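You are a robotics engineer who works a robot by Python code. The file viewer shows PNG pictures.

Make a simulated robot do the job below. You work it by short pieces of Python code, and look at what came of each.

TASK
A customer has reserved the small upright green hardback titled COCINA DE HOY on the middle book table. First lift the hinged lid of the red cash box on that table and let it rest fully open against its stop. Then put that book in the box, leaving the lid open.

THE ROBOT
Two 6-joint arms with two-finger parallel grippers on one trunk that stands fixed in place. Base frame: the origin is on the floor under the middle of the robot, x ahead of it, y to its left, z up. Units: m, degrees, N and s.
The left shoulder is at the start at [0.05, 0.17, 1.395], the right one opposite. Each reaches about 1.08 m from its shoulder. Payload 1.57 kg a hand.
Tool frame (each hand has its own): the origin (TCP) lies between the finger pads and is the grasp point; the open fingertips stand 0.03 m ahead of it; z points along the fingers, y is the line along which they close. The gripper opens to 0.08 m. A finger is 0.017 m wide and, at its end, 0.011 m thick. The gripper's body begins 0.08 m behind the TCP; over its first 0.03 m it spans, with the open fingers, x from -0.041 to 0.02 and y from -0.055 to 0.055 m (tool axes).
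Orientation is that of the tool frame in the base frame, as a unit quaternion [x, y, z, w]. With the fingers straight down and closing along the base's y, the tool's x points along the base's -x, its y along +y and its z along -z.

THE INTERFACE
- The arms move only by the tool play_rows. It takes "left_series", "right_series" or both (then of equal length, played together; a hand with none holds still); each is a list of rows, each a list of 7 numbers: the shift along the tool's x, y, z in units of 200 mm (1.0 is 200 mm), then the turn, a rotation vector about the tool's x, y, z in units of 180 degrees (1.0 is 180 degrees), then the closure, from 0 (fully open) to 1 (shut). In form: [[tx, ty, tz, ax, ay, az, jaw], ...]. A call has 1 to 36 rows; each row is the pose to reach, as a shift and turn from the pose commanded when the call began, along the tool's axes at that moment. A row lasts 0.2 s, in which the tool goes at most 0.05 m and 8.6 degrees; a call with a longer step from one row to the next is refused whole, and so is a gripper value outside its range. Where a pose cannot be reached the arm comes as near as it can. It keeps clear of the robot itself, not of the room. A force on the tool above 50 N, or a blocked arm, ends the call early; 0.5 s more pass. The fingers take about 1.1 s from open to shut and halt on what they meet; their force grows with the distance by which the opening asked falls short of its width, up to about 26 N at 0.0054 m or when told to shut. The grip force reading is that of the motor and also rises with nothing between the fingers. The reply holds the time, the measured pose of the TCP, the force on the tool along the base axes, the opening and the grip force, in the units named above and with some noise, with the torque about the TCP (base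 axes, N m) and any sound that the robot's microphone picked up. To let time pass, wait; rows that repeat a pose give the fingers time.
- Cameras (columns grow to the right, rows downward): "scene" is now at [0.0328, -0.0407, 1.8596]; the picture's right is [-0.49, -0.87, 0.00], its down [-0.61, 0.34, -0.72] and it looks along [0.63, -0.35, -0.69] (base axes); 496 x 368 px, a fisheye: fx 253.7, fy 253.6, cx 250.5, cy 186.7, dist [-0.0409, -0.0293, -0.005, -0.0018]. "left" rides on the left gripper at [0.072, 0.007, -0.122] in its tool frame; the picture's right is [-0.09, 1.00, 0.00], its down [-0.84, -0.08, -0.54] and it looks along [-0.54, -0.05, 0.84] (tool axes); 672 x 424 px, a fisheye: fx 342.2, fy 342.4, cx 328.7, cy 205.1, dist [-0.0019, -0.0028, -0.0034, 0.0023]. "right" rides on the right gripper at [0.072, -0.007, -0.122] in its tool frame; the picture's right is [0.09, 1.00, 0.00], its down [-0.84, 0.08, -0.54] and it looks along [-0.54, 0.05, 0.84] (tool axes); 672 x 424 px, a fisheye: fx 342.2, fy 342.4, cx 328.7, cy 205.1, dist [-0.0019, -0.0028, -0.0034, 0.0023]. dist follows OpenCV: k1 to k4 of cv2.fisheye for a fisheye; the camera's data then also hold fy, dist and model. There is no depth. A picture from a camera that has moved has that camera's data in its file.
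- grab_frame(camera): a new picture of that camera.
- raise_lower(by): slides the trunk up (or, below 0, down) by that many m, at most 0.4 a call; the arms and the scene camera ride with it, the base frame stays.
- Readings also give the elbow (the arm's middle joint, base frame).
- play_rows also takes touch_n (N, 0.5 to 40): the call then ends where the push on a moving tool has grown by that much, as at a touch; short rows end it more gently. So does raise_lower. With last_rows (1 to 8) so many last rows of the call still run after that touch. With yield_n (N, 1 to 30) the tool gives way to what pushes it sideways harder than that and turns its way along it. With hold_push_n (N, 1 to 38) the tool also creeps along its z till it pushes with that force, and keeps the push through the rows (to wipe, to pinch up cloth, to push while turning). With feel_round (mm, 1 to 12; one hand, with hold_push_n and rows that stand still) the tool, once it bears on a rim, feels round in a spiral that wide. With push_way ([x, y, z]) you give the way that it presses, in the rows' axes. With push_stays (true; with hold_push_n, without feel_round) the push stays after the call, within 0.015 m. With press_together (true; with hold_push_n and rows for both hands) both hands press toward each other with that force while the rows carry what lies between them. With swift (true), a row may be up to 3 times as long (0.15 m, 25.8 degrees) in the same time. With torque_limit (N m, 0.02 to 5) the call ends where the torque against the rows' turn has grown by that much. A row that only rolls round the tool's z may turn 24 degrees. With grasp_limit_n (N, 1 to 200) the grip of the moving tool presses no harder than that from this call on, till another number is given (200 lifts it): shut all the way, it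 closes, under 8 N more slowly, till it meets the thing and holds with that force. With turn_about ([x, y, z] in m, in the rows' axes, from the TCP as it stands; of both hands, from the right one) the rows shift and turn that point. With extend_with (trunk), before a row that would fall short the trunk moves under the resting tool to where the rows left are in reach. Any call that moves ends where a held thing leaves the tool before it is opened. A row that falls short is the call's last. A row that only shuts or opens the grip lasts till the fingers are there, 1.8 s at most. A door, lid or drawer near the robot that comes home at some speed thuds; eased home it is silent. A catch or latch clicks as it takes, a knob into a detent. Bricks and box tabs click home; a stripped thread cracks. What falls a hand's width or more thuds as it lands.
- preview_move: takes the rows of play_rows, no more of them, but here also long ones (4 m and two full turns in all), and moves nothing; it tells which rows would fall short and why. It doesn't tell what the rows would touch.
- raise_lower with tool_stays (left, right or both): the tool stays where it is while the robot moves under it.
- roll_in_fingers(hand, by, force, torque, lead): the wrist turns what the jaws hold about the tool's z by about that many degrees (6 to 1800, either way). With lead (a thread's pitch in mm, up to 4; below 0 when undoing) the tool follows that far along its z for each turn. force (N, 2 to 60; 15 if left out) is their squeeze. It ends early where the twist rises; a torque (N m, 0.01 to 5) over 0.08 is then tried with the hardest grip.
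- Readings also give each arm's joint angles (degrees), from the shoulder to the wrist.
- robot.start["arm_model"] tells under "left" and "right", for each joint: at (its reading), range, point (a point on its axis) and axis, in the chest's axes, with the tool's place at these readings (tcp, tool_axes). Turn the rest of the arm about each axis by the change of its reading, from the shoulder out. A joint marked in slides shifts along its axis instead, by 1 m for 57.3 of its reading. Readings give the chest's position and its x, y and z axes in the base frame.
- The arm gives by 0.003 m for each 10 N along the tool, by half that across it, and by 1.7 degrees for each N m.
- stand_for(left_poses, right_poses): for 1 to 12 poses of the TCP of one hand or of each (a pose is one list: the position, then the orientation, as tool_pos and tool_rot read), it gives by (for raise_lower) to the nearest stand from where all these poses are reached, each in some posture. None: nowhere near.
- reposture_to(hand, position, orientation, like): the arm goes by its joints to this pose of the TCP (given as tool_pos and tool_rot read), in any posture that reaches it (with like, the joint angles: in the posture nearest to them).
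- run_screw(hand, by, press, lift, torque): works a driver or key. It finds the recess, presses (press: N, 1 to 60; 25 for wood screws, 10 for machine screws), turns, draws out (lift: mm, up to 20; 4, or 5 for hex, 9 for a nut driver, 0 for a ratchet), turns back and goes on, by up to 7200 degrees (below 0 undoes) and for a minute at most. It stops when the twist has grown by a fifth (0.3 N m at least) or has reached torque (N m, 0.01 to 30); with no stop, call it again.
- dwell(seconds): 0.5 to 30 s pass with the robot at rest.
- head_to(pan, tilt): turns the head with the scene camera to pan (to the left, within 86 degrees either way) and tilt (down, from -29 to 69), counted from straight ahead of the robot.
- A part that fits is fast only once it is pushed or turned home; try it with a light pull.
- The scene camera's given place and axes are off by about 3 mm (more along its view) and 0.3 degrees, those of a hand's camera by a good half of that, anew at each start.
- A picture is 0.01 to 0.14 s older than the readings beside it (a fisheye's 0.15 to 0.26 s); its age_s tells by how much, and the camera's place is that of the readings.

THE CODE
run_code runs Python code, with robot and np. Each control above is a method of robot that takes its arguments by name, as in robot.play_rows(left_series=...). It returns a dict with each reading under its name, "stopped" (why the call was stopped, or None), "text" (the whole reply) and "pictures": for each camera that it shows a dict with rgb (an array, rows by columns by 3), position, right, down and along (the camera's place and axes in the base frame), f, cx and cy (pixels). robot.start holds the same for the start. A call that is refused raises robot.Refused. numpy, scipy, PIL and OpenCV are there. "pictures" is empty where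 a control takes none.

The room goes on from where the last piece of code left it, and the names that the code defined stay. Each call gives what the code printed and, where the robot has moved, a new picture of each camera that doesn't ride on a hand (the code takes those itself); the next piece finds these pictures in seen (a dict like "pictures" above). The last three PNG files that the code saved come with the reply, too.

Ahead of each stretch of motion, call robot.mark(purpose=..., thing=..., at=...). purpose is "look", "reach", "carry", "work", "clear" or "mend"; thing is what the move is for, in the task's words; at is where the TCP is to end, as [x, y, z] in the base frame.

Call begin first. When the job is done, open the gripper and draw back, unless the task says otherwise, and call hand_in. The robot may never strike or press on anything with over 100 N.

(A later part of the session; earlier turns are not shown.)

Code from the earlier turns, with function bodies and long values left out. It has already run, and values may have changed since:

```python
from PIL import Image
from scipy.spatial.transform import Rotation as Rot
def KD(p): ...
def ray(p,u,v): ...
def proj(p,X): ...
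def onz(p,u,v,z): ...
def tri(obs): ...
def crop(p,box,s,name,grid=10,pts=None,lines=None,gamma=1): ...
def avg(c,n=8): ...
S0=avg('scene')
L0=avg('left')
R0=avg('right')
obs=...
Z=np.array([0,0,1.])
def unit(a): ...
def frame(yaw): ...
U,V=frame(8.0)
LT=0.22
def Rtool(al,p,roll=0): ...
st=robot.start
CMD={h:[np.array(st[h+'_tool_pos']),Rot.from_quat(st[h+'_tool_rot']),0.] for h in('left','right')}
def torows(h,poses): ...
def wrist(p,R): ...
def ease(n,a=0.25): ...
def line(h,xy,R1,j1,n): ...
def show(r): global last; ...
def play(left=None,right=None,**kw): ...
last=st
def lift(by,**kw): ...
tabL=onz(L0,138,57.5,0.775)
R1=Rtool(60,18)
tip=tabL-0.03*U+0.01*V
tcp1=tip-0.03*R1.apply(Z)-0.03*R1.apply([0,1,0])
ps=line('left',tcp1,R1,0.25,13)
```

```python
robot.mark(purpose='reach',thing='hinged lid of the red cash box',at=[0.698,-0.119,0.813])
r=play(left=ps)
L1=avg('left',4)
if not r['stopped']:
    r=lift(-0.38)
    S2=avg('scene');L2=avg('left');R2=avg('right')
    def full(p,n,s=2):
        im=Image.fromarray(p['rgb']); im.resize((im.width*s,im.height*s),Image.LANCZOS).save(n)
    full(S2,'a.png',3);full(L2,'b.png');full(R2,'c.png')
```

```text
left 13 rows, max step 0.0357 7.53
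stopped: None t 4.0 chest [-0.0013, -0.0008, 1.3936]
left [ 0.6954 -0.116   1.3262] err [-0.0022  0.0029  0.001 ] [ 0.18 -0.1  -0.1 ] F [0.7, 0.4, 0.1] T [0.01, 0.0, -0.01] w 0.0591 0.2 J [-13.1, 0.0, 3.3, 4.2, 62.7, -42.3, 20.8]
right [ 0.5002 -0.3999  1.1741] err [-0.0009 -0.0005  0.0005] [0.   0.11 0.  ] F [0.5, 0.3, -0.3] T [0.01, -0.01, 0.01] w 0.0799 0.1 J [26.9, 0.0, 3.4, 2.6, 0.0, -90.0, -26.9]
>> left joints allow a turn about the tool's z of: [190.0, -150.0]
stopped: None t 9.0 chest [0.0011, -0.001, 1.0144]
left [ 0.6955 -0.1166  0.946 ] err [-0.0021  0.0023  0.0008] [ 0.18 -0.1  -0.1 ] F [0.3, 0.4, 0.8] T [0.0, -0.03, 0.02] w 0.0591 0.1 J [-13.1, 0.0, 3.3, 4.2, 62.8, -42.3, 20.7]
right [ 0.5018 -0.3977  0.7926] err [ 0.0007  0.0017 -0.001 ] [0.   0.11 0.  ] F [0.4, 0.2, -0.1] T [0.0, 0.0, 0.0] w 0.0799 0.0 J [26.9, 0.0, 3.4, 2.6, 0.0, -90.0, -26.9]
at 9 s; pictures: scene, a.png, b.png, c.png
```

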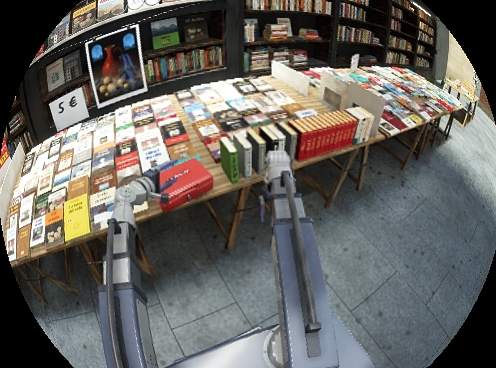

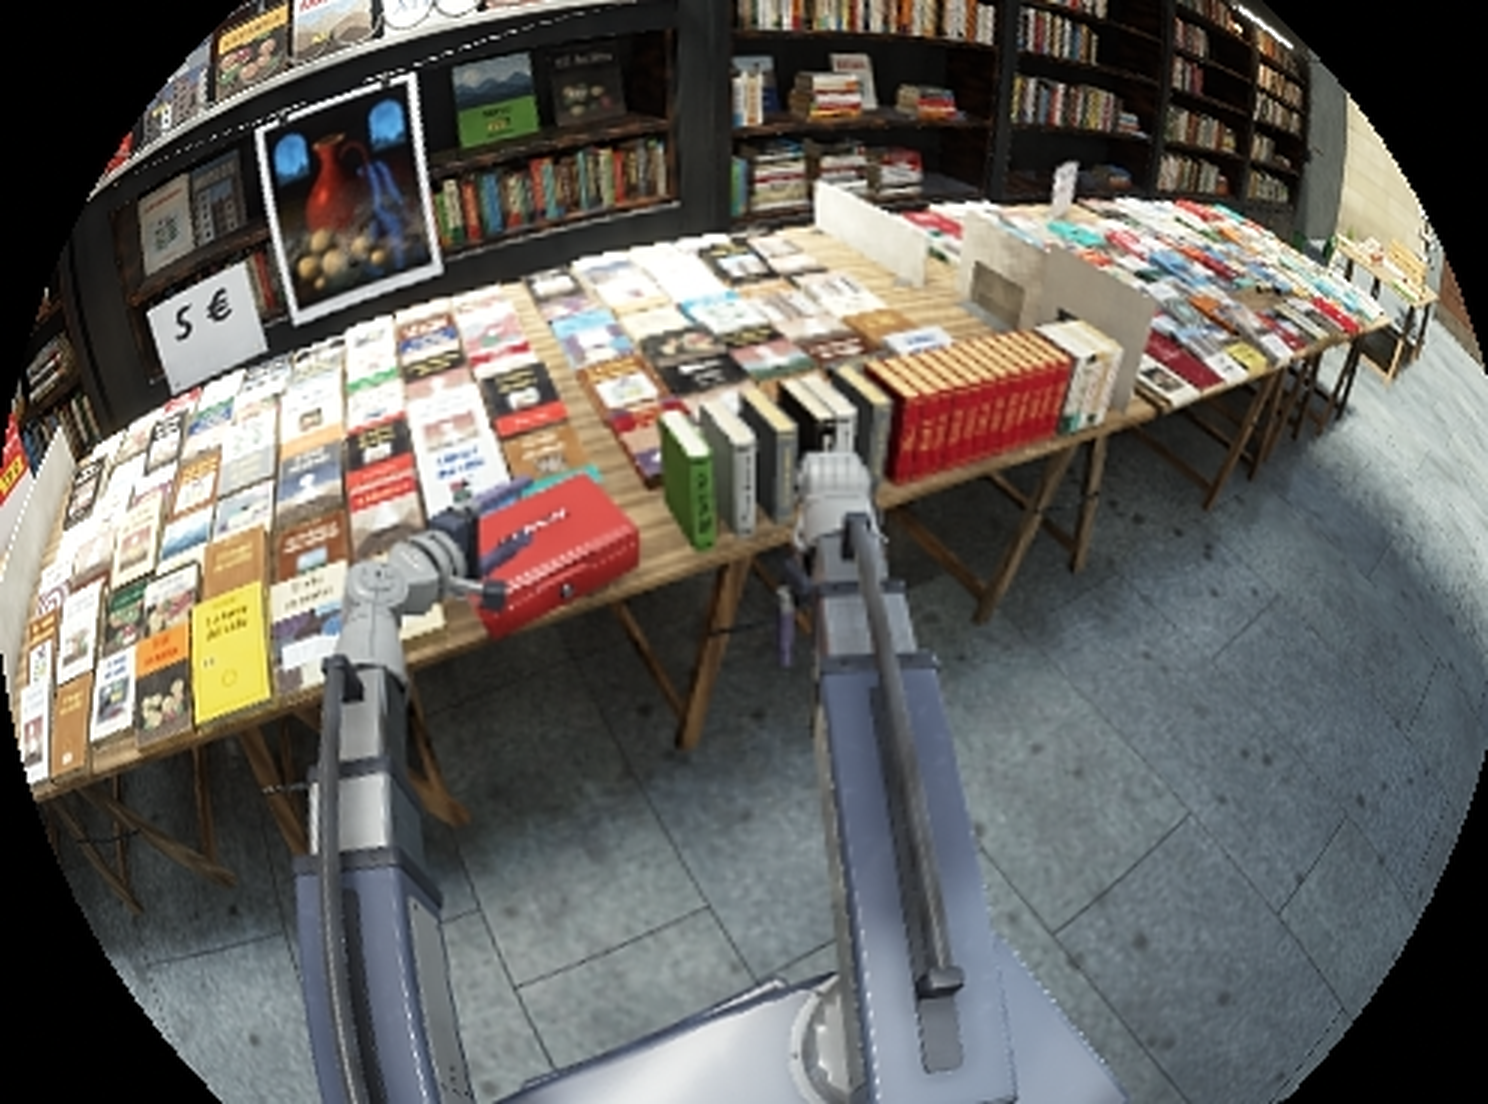

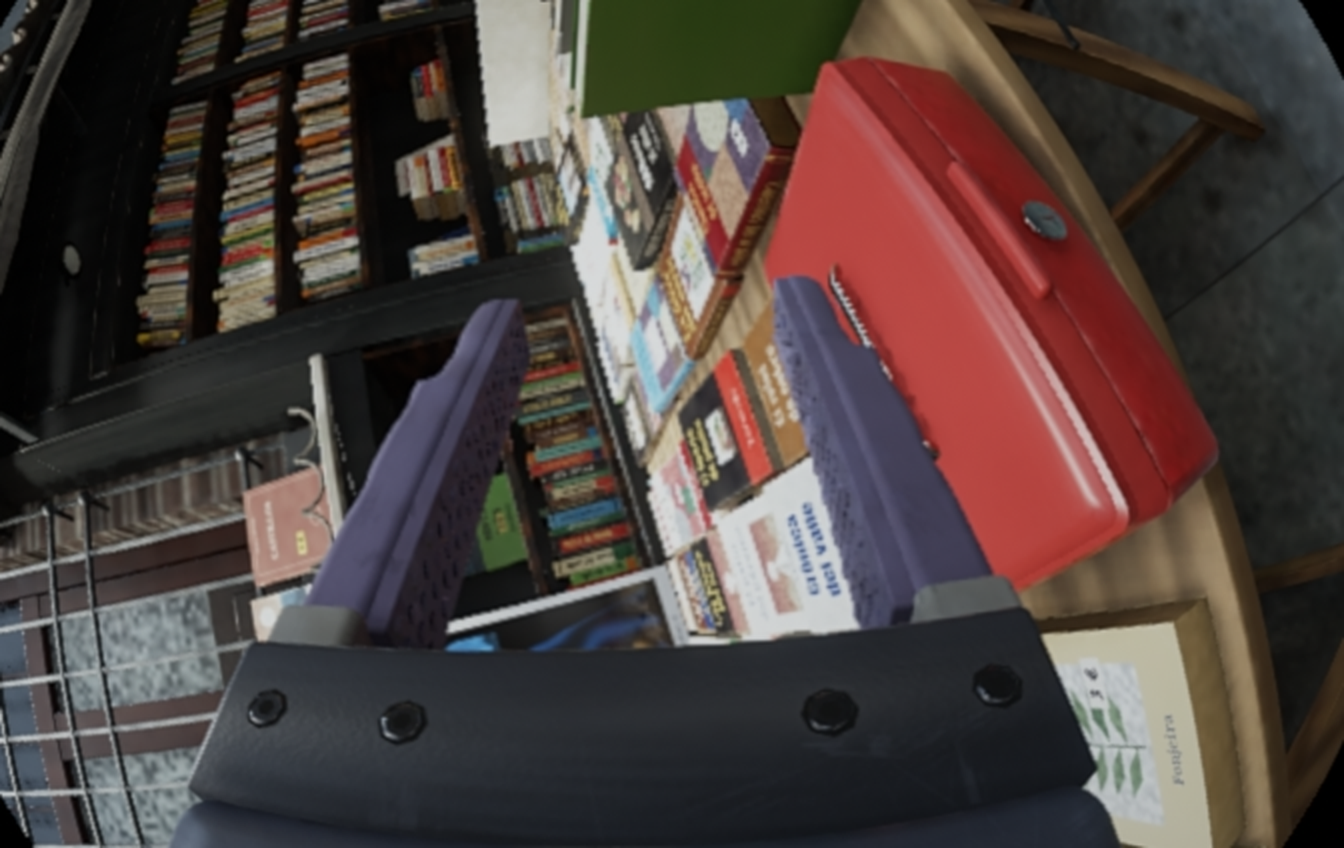

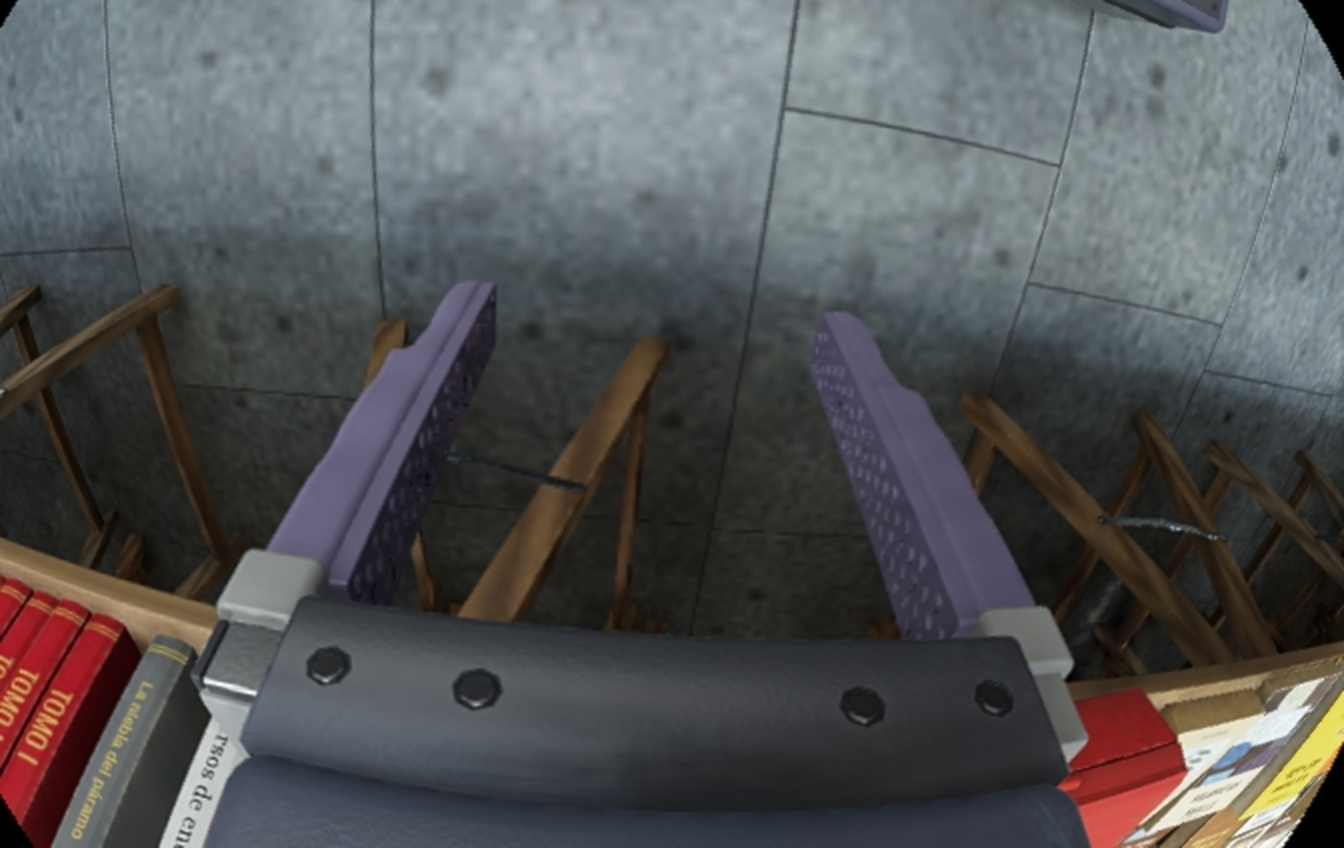

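```python
crop(L2,(450,60,570,170),10,'a.png')
crop(L2,(375,15,625,305),4,'b.png',grid=20)
full(L1,'c.png')
print(L2['position'],L1['position'])
```

```text
[ 0.5675 -0.067   0.9774] [ 0.5676 -0.068   1.3572]
at 9 s; pictures: a.png, b.png, c.png
```

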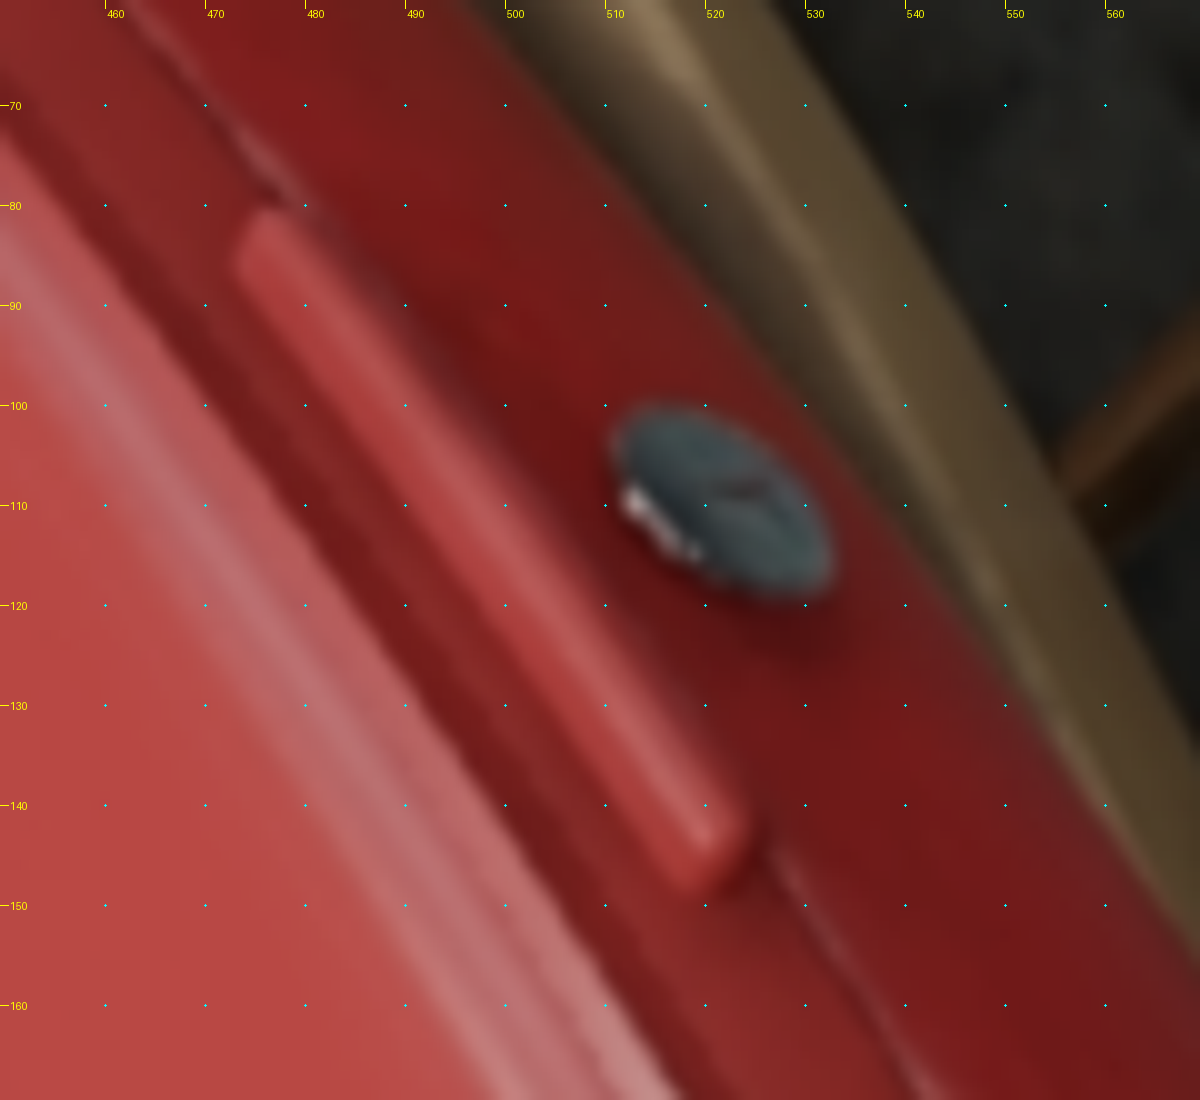

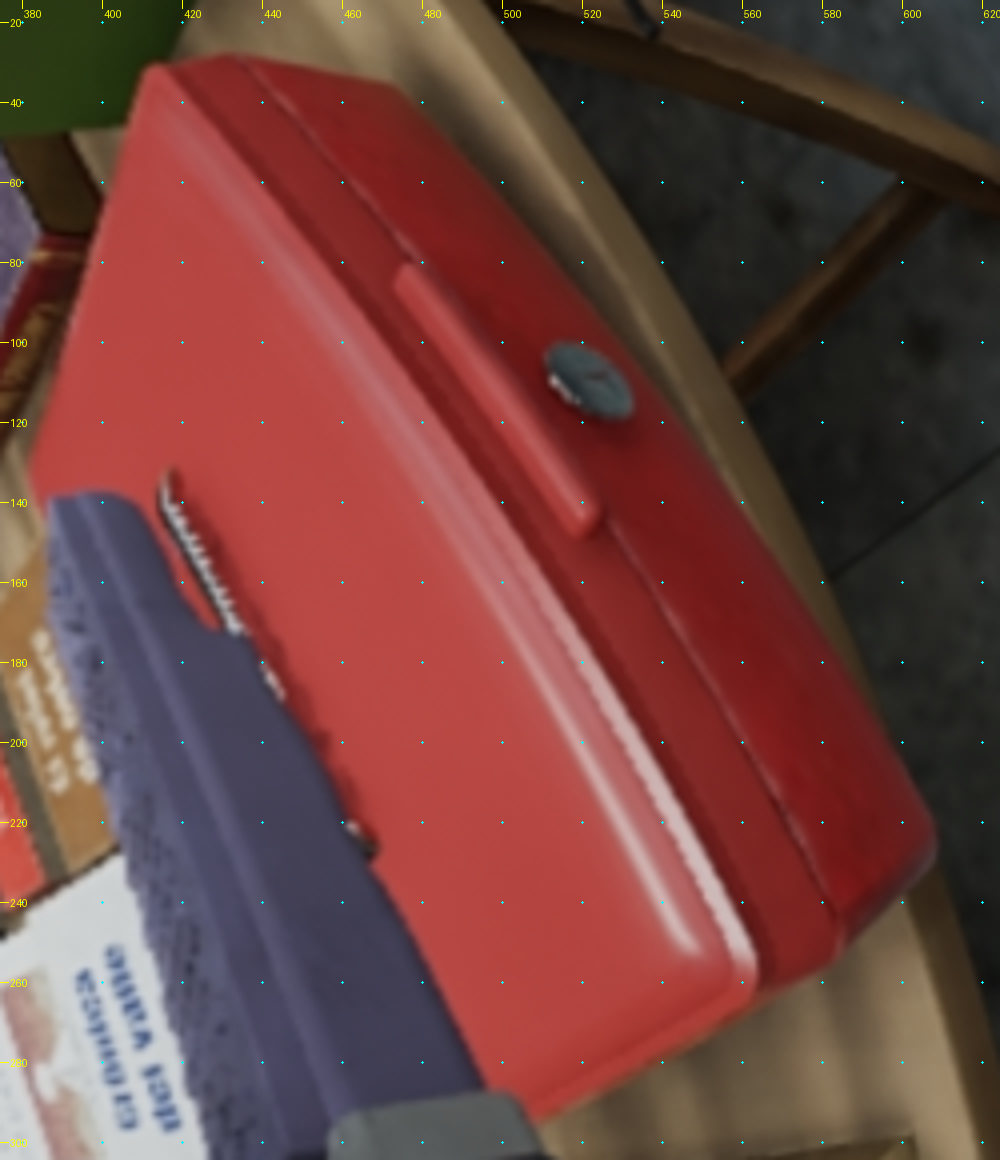

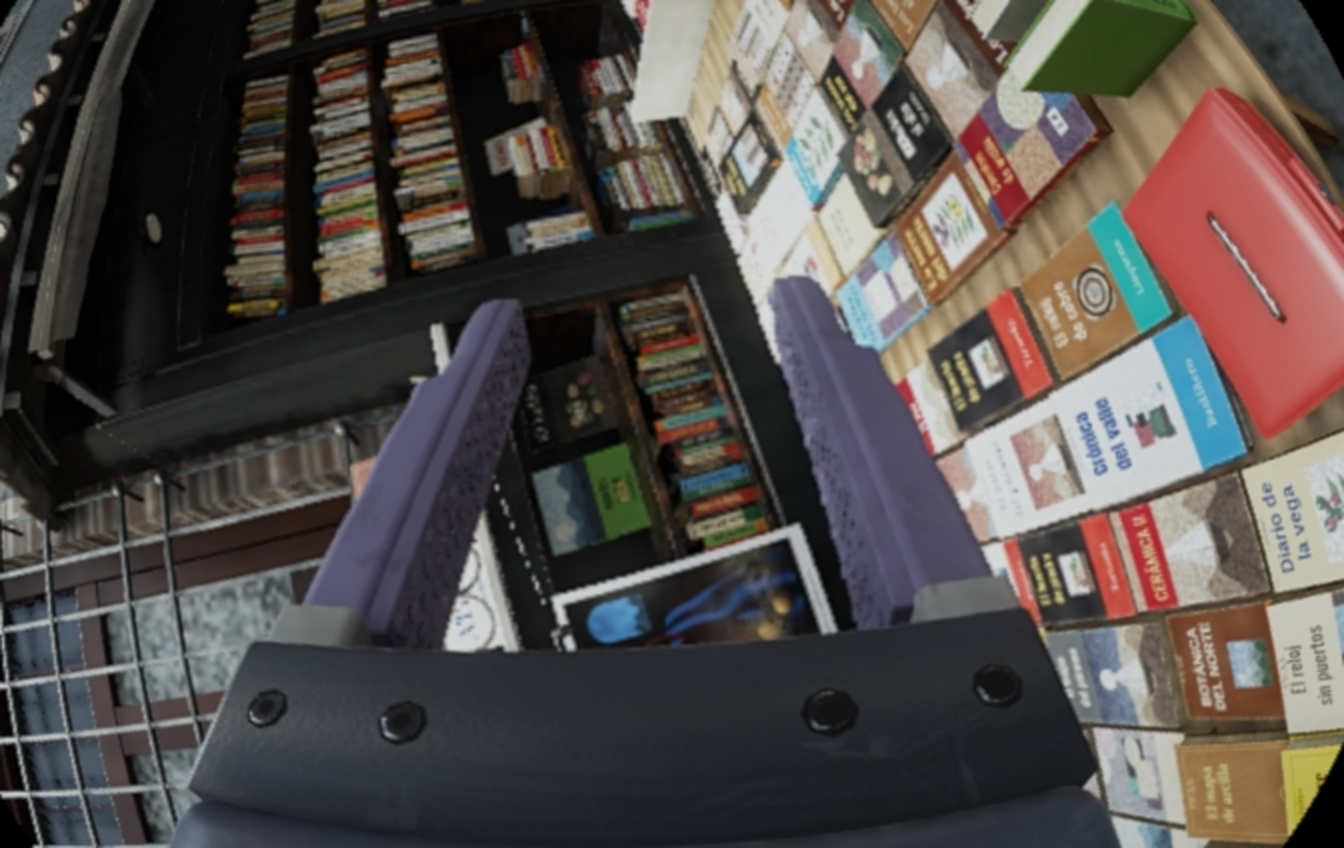

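```python
print('tab L front top',tri([(L0,136.8,58.6),(L2,520.5,143)]))
print('tab R front top',tri([(L0,108.3,73),(L2,477,81)]))
print('fl top',tri([(L0,178.5,45.5),(L2,560,257)]),tri([(R0,497,213.5),(L2,560,257)]))
print('fr top',tri([(L0,74,97),(L2,413,32)]),tri([(R0,377,218),(L2,413,32)]))
print('handle r foot',tri([(R0,410.5,253.5),(L2,417.5,132.5)]))
print('handle l foot',tri([(L0,158,106.5),(L2,466,226)]))
print('book top back left',tri([(L0,32.5,180.5),(L2,291.5,58),(L1,512,44.5)]),tri([(L2,291.5,58),(R0,323,297)]))
def onplane(p,u,v,n,P):
    o,d=ray(p,u,v); return o+d*((P-o)@n)/(d@n)
Pf=tri([(L0,178.5,45.5),(L2,560,257)])[0]-0.003*U
for nm,uv in dict(seam1=(463,61),seam2=(527,145),seam3=(542.5,169),seam4=(578,229),lock=(523,108.5),locktop=(513,109),tabrootL=(518,149),tabrootR=(473,86),bot=(530,100),top=(497,134)).items():
    print(nm,onplane(L2,*uv,U,Pf))
# finger outline in the tool frame
def toolcam(p,r,h):
    R=Rot.from_quat(r[h+'_tool_rot']).inv(); q=dict(p); q['position']=R.apply(p['position']-np.array(r[h+'_tool_pos']))
    for k in('right','down','along'): q[k]=R.apply(p[k])
    return q
rr=robot.grab_frame(camera='left'); print(rr['text'])
Lt=toolcam(L2,last,'left'); print(Lt['position'])
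for uv in [(387,139.5),(400,137.5),(408,141),(428,171),(436,174),(467,230),(496,287),(445,311),(457,305)]:
    print(uv,onplane(Lt,*uv,np.array([1.,0,0]),np.array([0.0085,0,0])))
for uv in [(386.5,160),(387,172),(403,220),(428,312),(445,311),(387,139.5)]:
    print('inner',uv,onplane(Lt,*uv,np.array([0,1.,0]),np.array([0,0.0296,0])))
crop(Lt,(350,120,530,330),5,'a.png',lines=[([x,y,-0.08],[x,y,0.03]) for x,y in[(0.0085,0.0296),(-0.0085,0.0296)]]+[([-0.0085,0.0296,0.03],[0.0085,0.0296,0.03]),([0.0085,0.0406,0.03],[0.0085,0.0296,0.03])],gamma=0.7)
crop(S2,(100,145,250,230),9,'b.png')
```

```text
tab L front top (array([ 0.7412, -0.1354,  0.7854]), [0.0007, 0.0007])
tab R front top (array([ 0.7508, -0.2018,  0.7827]), [0.0006, 0.0006])
fl top (array([ 0.7376, -0.0491,  0.8009]), [0.0007, 0.0007]) (array([ 0.7436, -0.0482,  0.7925]), [0.0011, 0.0011])
fr top (array([ 0.7715, -0.2848,  0.7972]), [0.0001, 0.0001]) (array([ 0.7724, -0.287 ,  0.7951]), [0.0011, 0.0011])
handle r foot (array([ 0.8409, -0.2097,  0.8043]), [0.001, 0.001])
handle l foot (array([ 0.8244, -0.1036,  0.8078]), [0.0013, 0.0013])
book top back left (array([ 0.8781, -0.3713,  0.8932]), [0.0017, 0.0011, 0.0015]) (array([ 0.8811, -0.3746,  0.8915]), [0.0002, 0.0002])
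seam1 [ 0.7603 -0.2325  0.7735]
seam2 [ 0.7465 -0.1342  0.7731]
seam3 [ 0.7434 -0.1116  0.7732]
seam4 [ 0.7361 -0.0598  0.7723]
lock [ 0.7515 -0.1693  0.7478]
locktop [ 0.7516 -0.1702  0.7602]
tabrootL [ 0.7463 -0.1327  0.7852]
tabrootR [ 0.7558 -0.2001  0.7849]
bot [ 0.7526 -0.1776  0.7304]
top [ 0.7486 -0.1491  0.7959]
taken
[ 0.0704  0.0065 -0.1218]
(387, 139.5) [0.0085 0.0283 0.028 ]
(400, 137.5) [0.0085 0.0349 0.0296]
(408, 141) [0.0085 0.0378 0.0247]
(428, 171) [ 0.0085  0.0395 -0.0063]
(436, 174) [ 0.0085  0.042  -0.0091]
(467, 230) [ 0.0085  0.0422 -0.0448]
(496, 287) [ 0.0085  0.0424 -0.0686]
(445, 311) [ 0.0085  0.0275 -0.0738]
(457, 305) [ 0.0085  0.0308 -0.0725]
inner (386.5, 160) [-0.0079  0.0296  0.0397]
inner (387, 172) [-0.0144  0.0296  0.0383]
inner (403, 220) [-0.0126  0.0296 -0.0082]
inner (428, 312) [-0.0137  0.0296 -0.0561]
inner (445, 311) [ 0.0023  0.0296 -0.069 ]
inner (387, 139.5) [0.0049 0.0296 0.0367]
at 9 s; pictures: a.png, b.png
```

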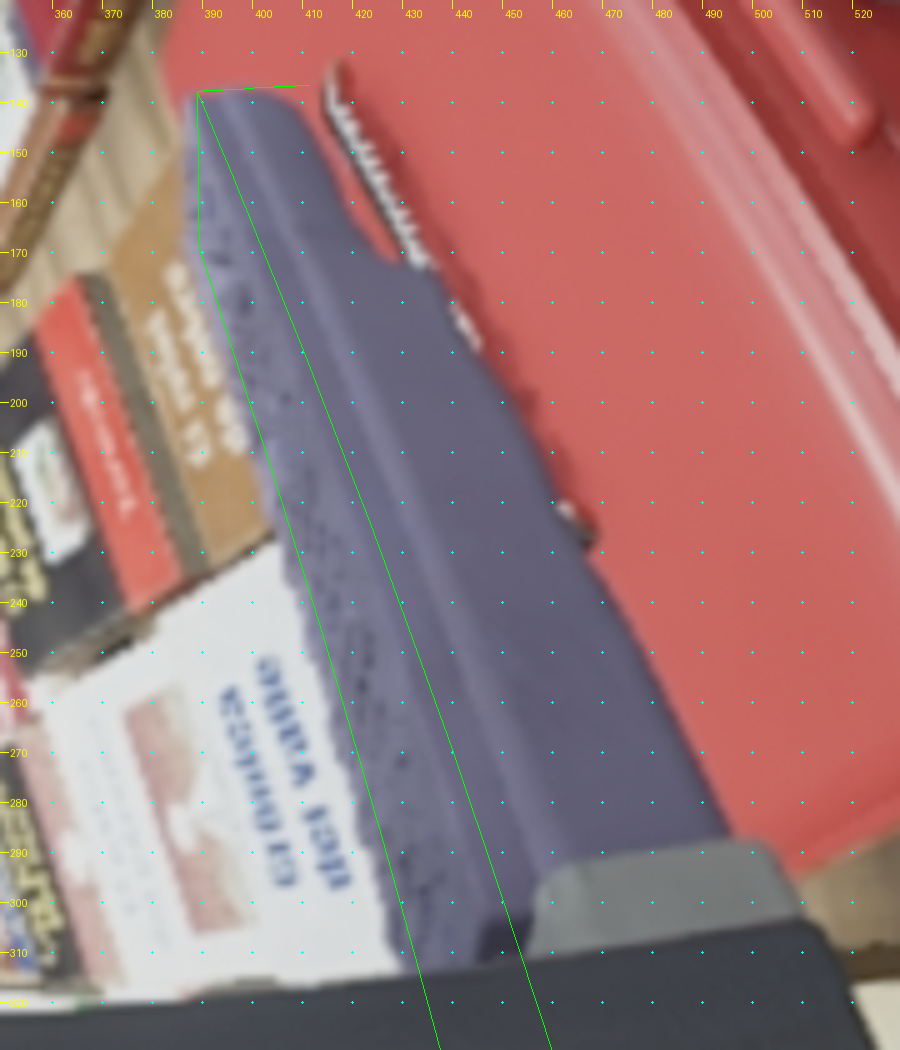

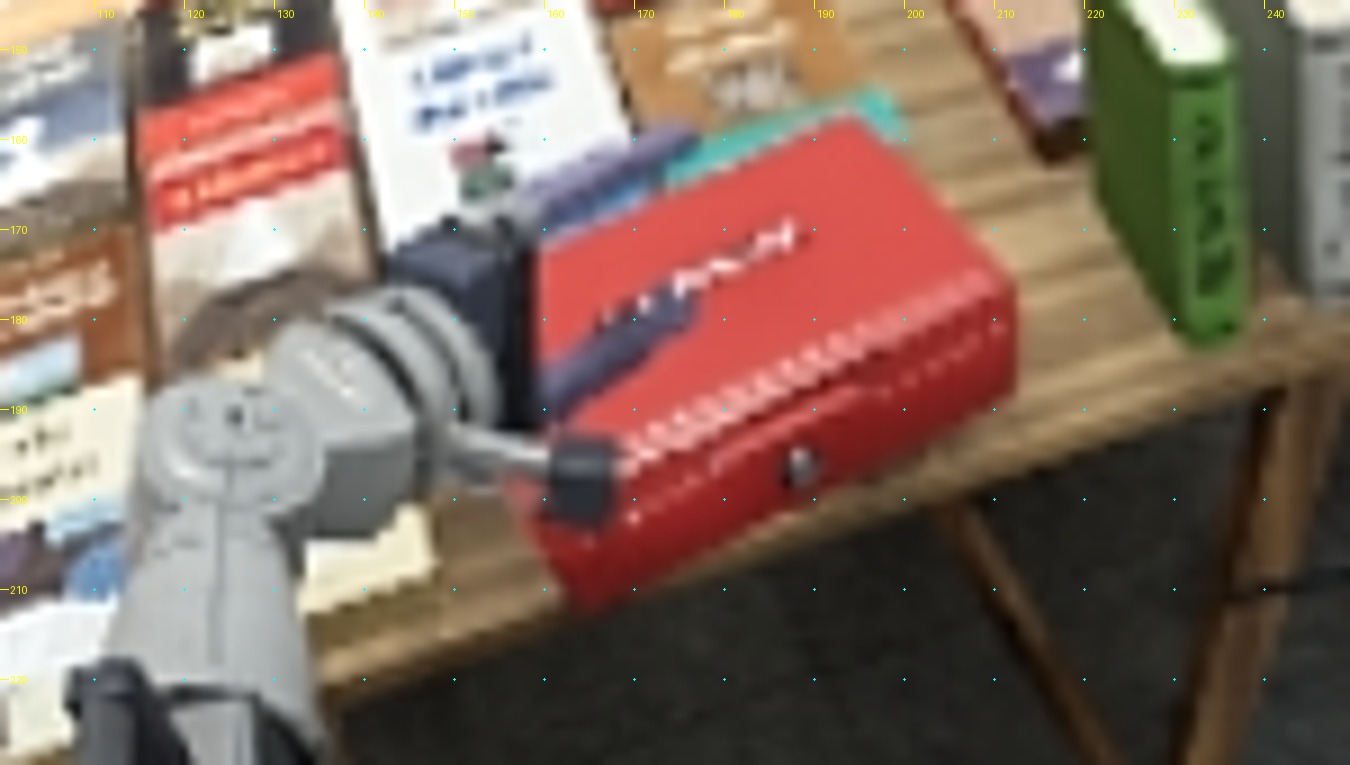

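```python
robot.mark(purpose='reach',thing='hinged lid of the red cash box',at=[0.696,-0.117,0.806])
r=lift(-0.14)
S3=avg('scene');L3=avg('left');R3=avg('right',4)
full(L3,'a.png');crop(L3,(320,90,450,230),8,'b.png');crop(S3,(90,110,290,220),7,'c.png',grid=20)
```

```text
stopped: None t 11.2 chest [-0.0007, 0.0003, 0.8743]
left [ 0.697  -0.1166  0.8056] err [-0.0006  0.0023  0.0004] [ 0.18 -0.1  -0.1 ] F [-1.0, 1.7, -0.1] T [-0.03, -0.03, 0.02] w 0.0591 0.1 J [-13.1, 0.0, 3.3, 4.2, 62.8, -42.3, 20.7]
right [ 0.4999 -0.4001  0.6532] err [-0.0012 -0.0007 -0.0004] [0.   0.11 0.  ] F [0.8, 0.1, -0.4] T [0.01, 0.01, 0.01] w 0.0799 0.1 J [27.0, 0.0, 3.4, 2.6, 0.0, -90.0, -27.0]
at 11 s; pictures: scene, a.png, b.png, c.png
```

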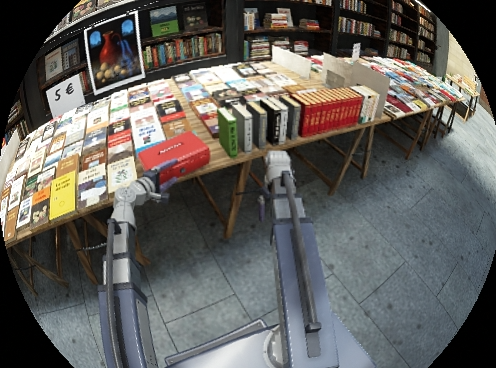

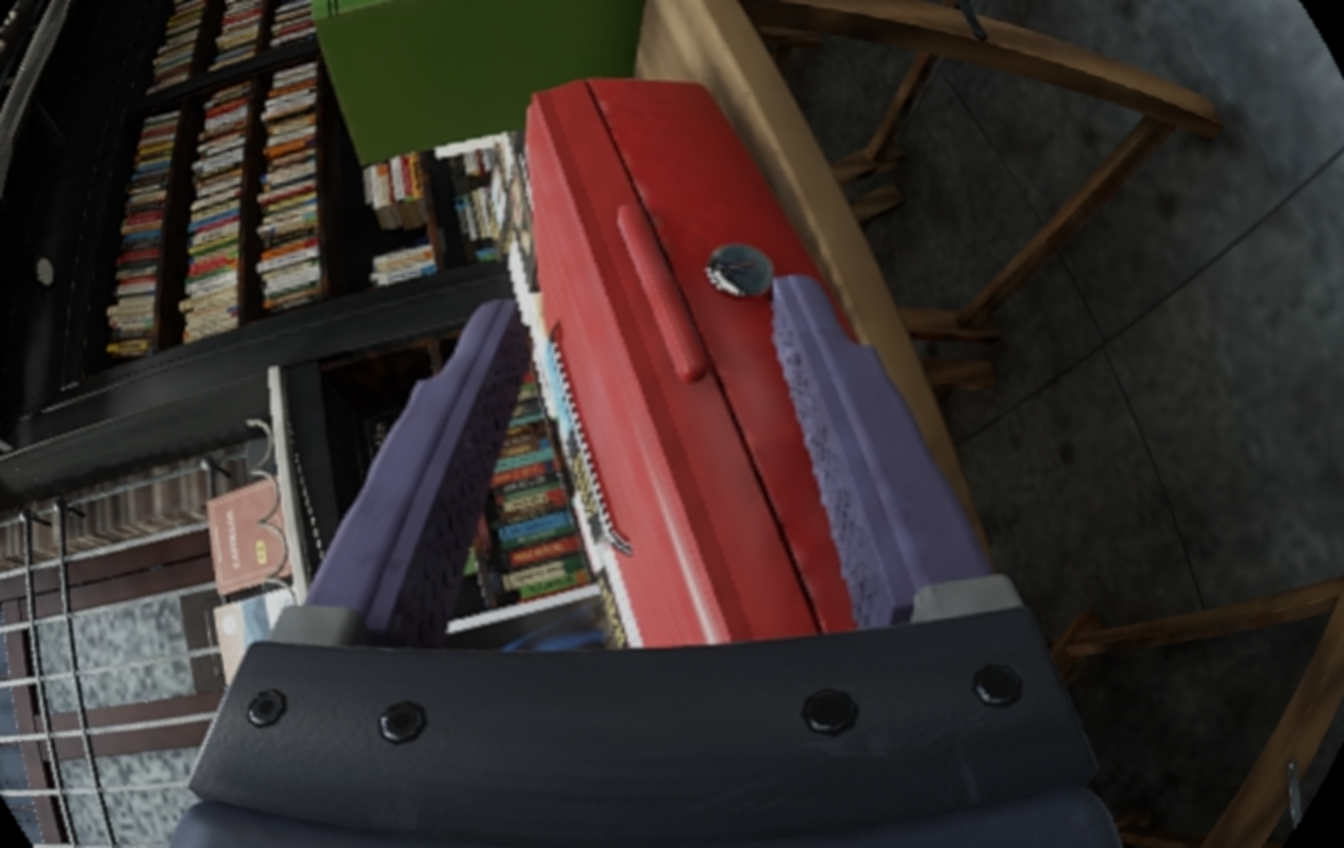

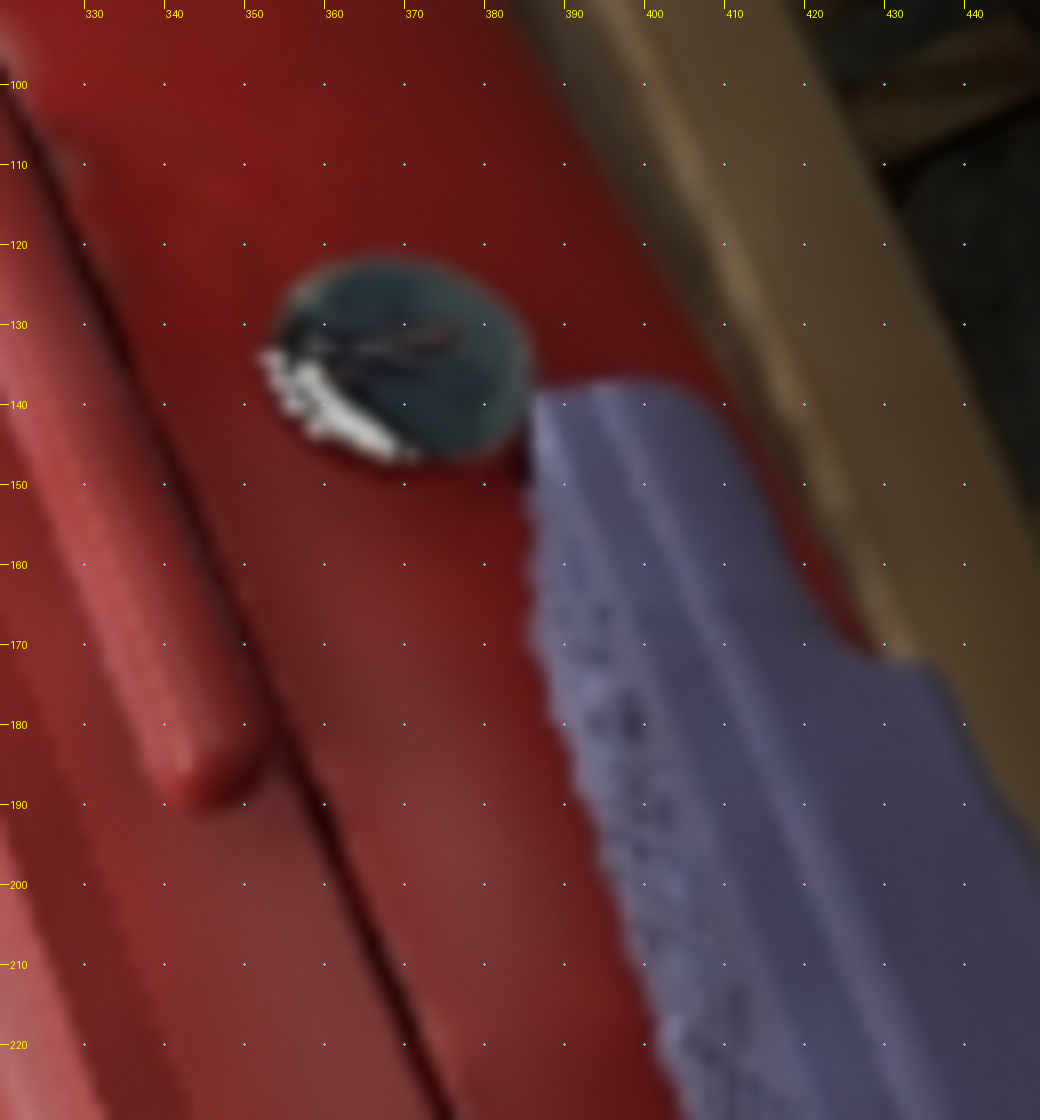

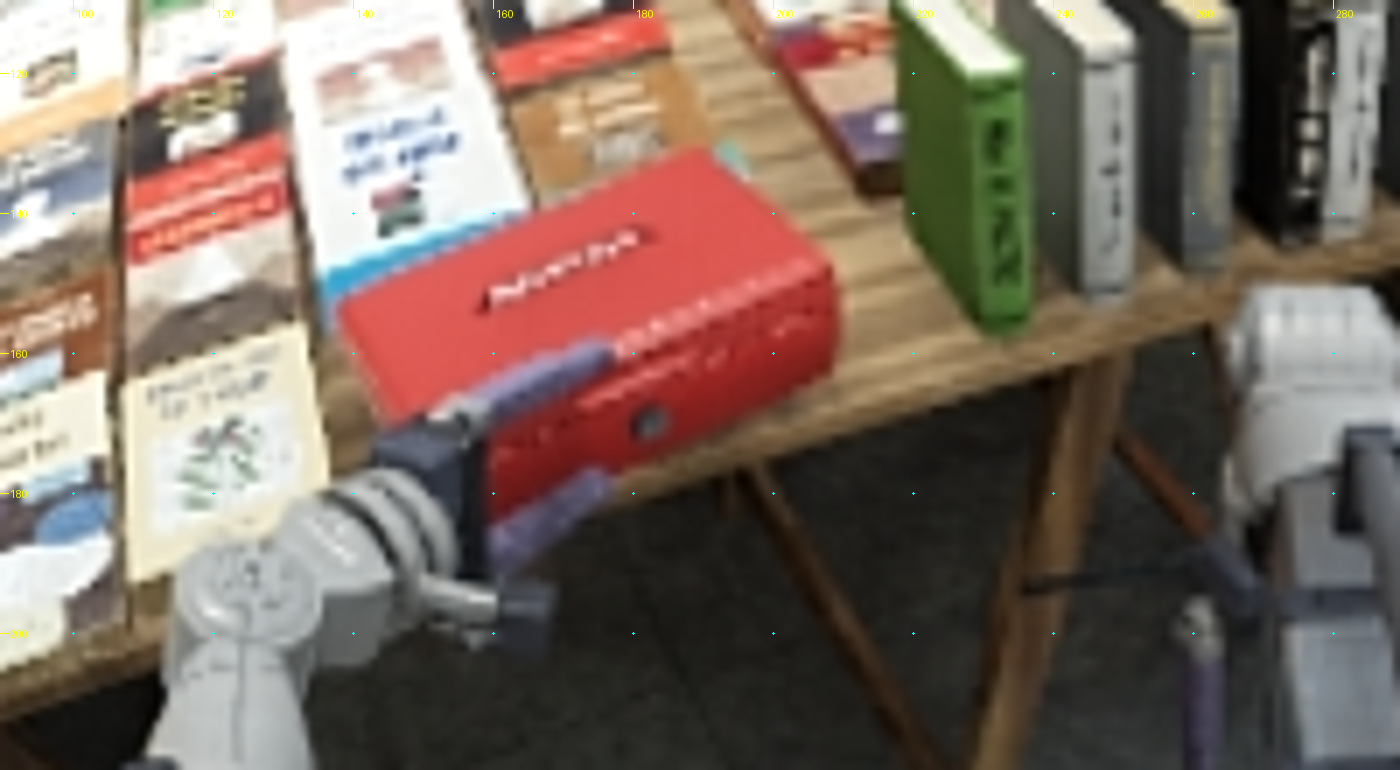

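```python
print('lock',tri([(L2,523,108.5),(L3,370.5,132.7)]))
print('tab L front top',tri([(L2,520.5,143),(L3,343,185)]))
print('tab R',tri([(L2,477,81),(L3,313,103)]))
print('seam r end',tri([(L2,434,29),(L3,293,40.5)]))
print('handle l foot',tri([(L2,466,226),(L3,314.5,276)]),tri([(L0,158,106.5),(L3,314.5,276)]))
print('book',tri([(L2,291.5,58),(L3,181,83)]),tri([(R0,323,297),(L3,181,83)]))
def planeof(p,a,b):
    o,d1=ray(p,*a);_,d2=ray(p,*b);n=unit(np.cross(d1,d2));return n,o
# seam in L3 by darkest pixel
g=L3['rgb'][:,:,0].astype(float)
sp=[]
for v,u0 in[(60,303),(80,311),(200,363),(220,371),(250,384),(280,397),(305,407)]:
    w=g[v,u0-6:u0+7]; i=int(np.argmin(w[1:-1]))+1; d=(w[i-1]-w[i+1])/(2*(w[i-1]-2*w[i]+w[i+1])+1e-9); sp.append((u0-6+i+d,v))
n2,o2=planeof(L2,(462.5,62),(577,229))
for q in sp: print(q,onplane(L3,*q,n2,o2))
print(L2['position'],L3['position'])
def boxlines(O,W=0.245,D=0.165,zs=(0.722,0.773,0.797)):
    # O: front-face centre (x,y)
    ls=[];O=np.r_[O[:2],0]
    for z in zs:
        c=[O+V*W/2+z*Z,O-V*W/2+z*Z,O-V*W/2+U*D+z*Z,O+V*W/2+U*D+z*Z]
        ls+=[(c[i],c[(i+1)%4]) for i in range(4)]
    return ls
O=np.array([0.7513,-0.1675,0])
crop(L3,(240,20,500,330),4,'a.png',lines=boxlines(O),grid=20)
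crop(L0,(50,25,240,195),6,'b.png',lines=boxlines(O))
crop(L1,(540,30,672,230),6,'c.png',lines=boxlines(O))
```

```text
lock (array([ 0.743 , -0.1653,  0.758 ]), [0.0006, 0.0006])
tab L front top (array([ 0.7387, -0.1342,  0.7876]), [0.0002, 0.0002])
tab R (array([ 0.7482, -0.1998,  0.785 ]), [0.0003, 0.0003])
seam r end (array([ 0.7638, -0.2807,  0.7778]), [0.0003, 0.0003])
handle l foot (array([ 0.8238, -0.1022,  0.8073]), [0.0002, 0.0002]) (array([ 0.8247, -0.1033,  0.8079]), [0.0014, 0.0014])
book (array([ 0.875, -0.368,  0.893]), [0.0006, 0.0006]) (array([ 0.8806, -0.3739,  0.8934]), [0.0011, 0.0011])
(np.float64(301.49999999998863), 60) [ 0.7613 -0.2539  0.7778]
(np.float64(310.705128205132), 80) [ 0.7574 -0.2282  0.7779]
(np.float64(362.8600000000028), 200) [ 0.7409 -0.1238  0.7789]
(np.float64(371.0454545454539), 220) [ 0.7388 -0.1109  0.7792]
(np.float64(383.57142857143623), 250) [ 0.7361 -0.0928  0.7792]
(np.float64(395.7666666666706), 280) [ 0.7334 -0.0757  0.7794]
(np.float64(405.7083333333394), 305) [ 0.7313 -0.062   0.7795]
[ 0.5675 -0.067   0.9774] [ 0.5678 -0.0676  0.8378]
at 11 s; pictures: a.png, b.png, c.png
```

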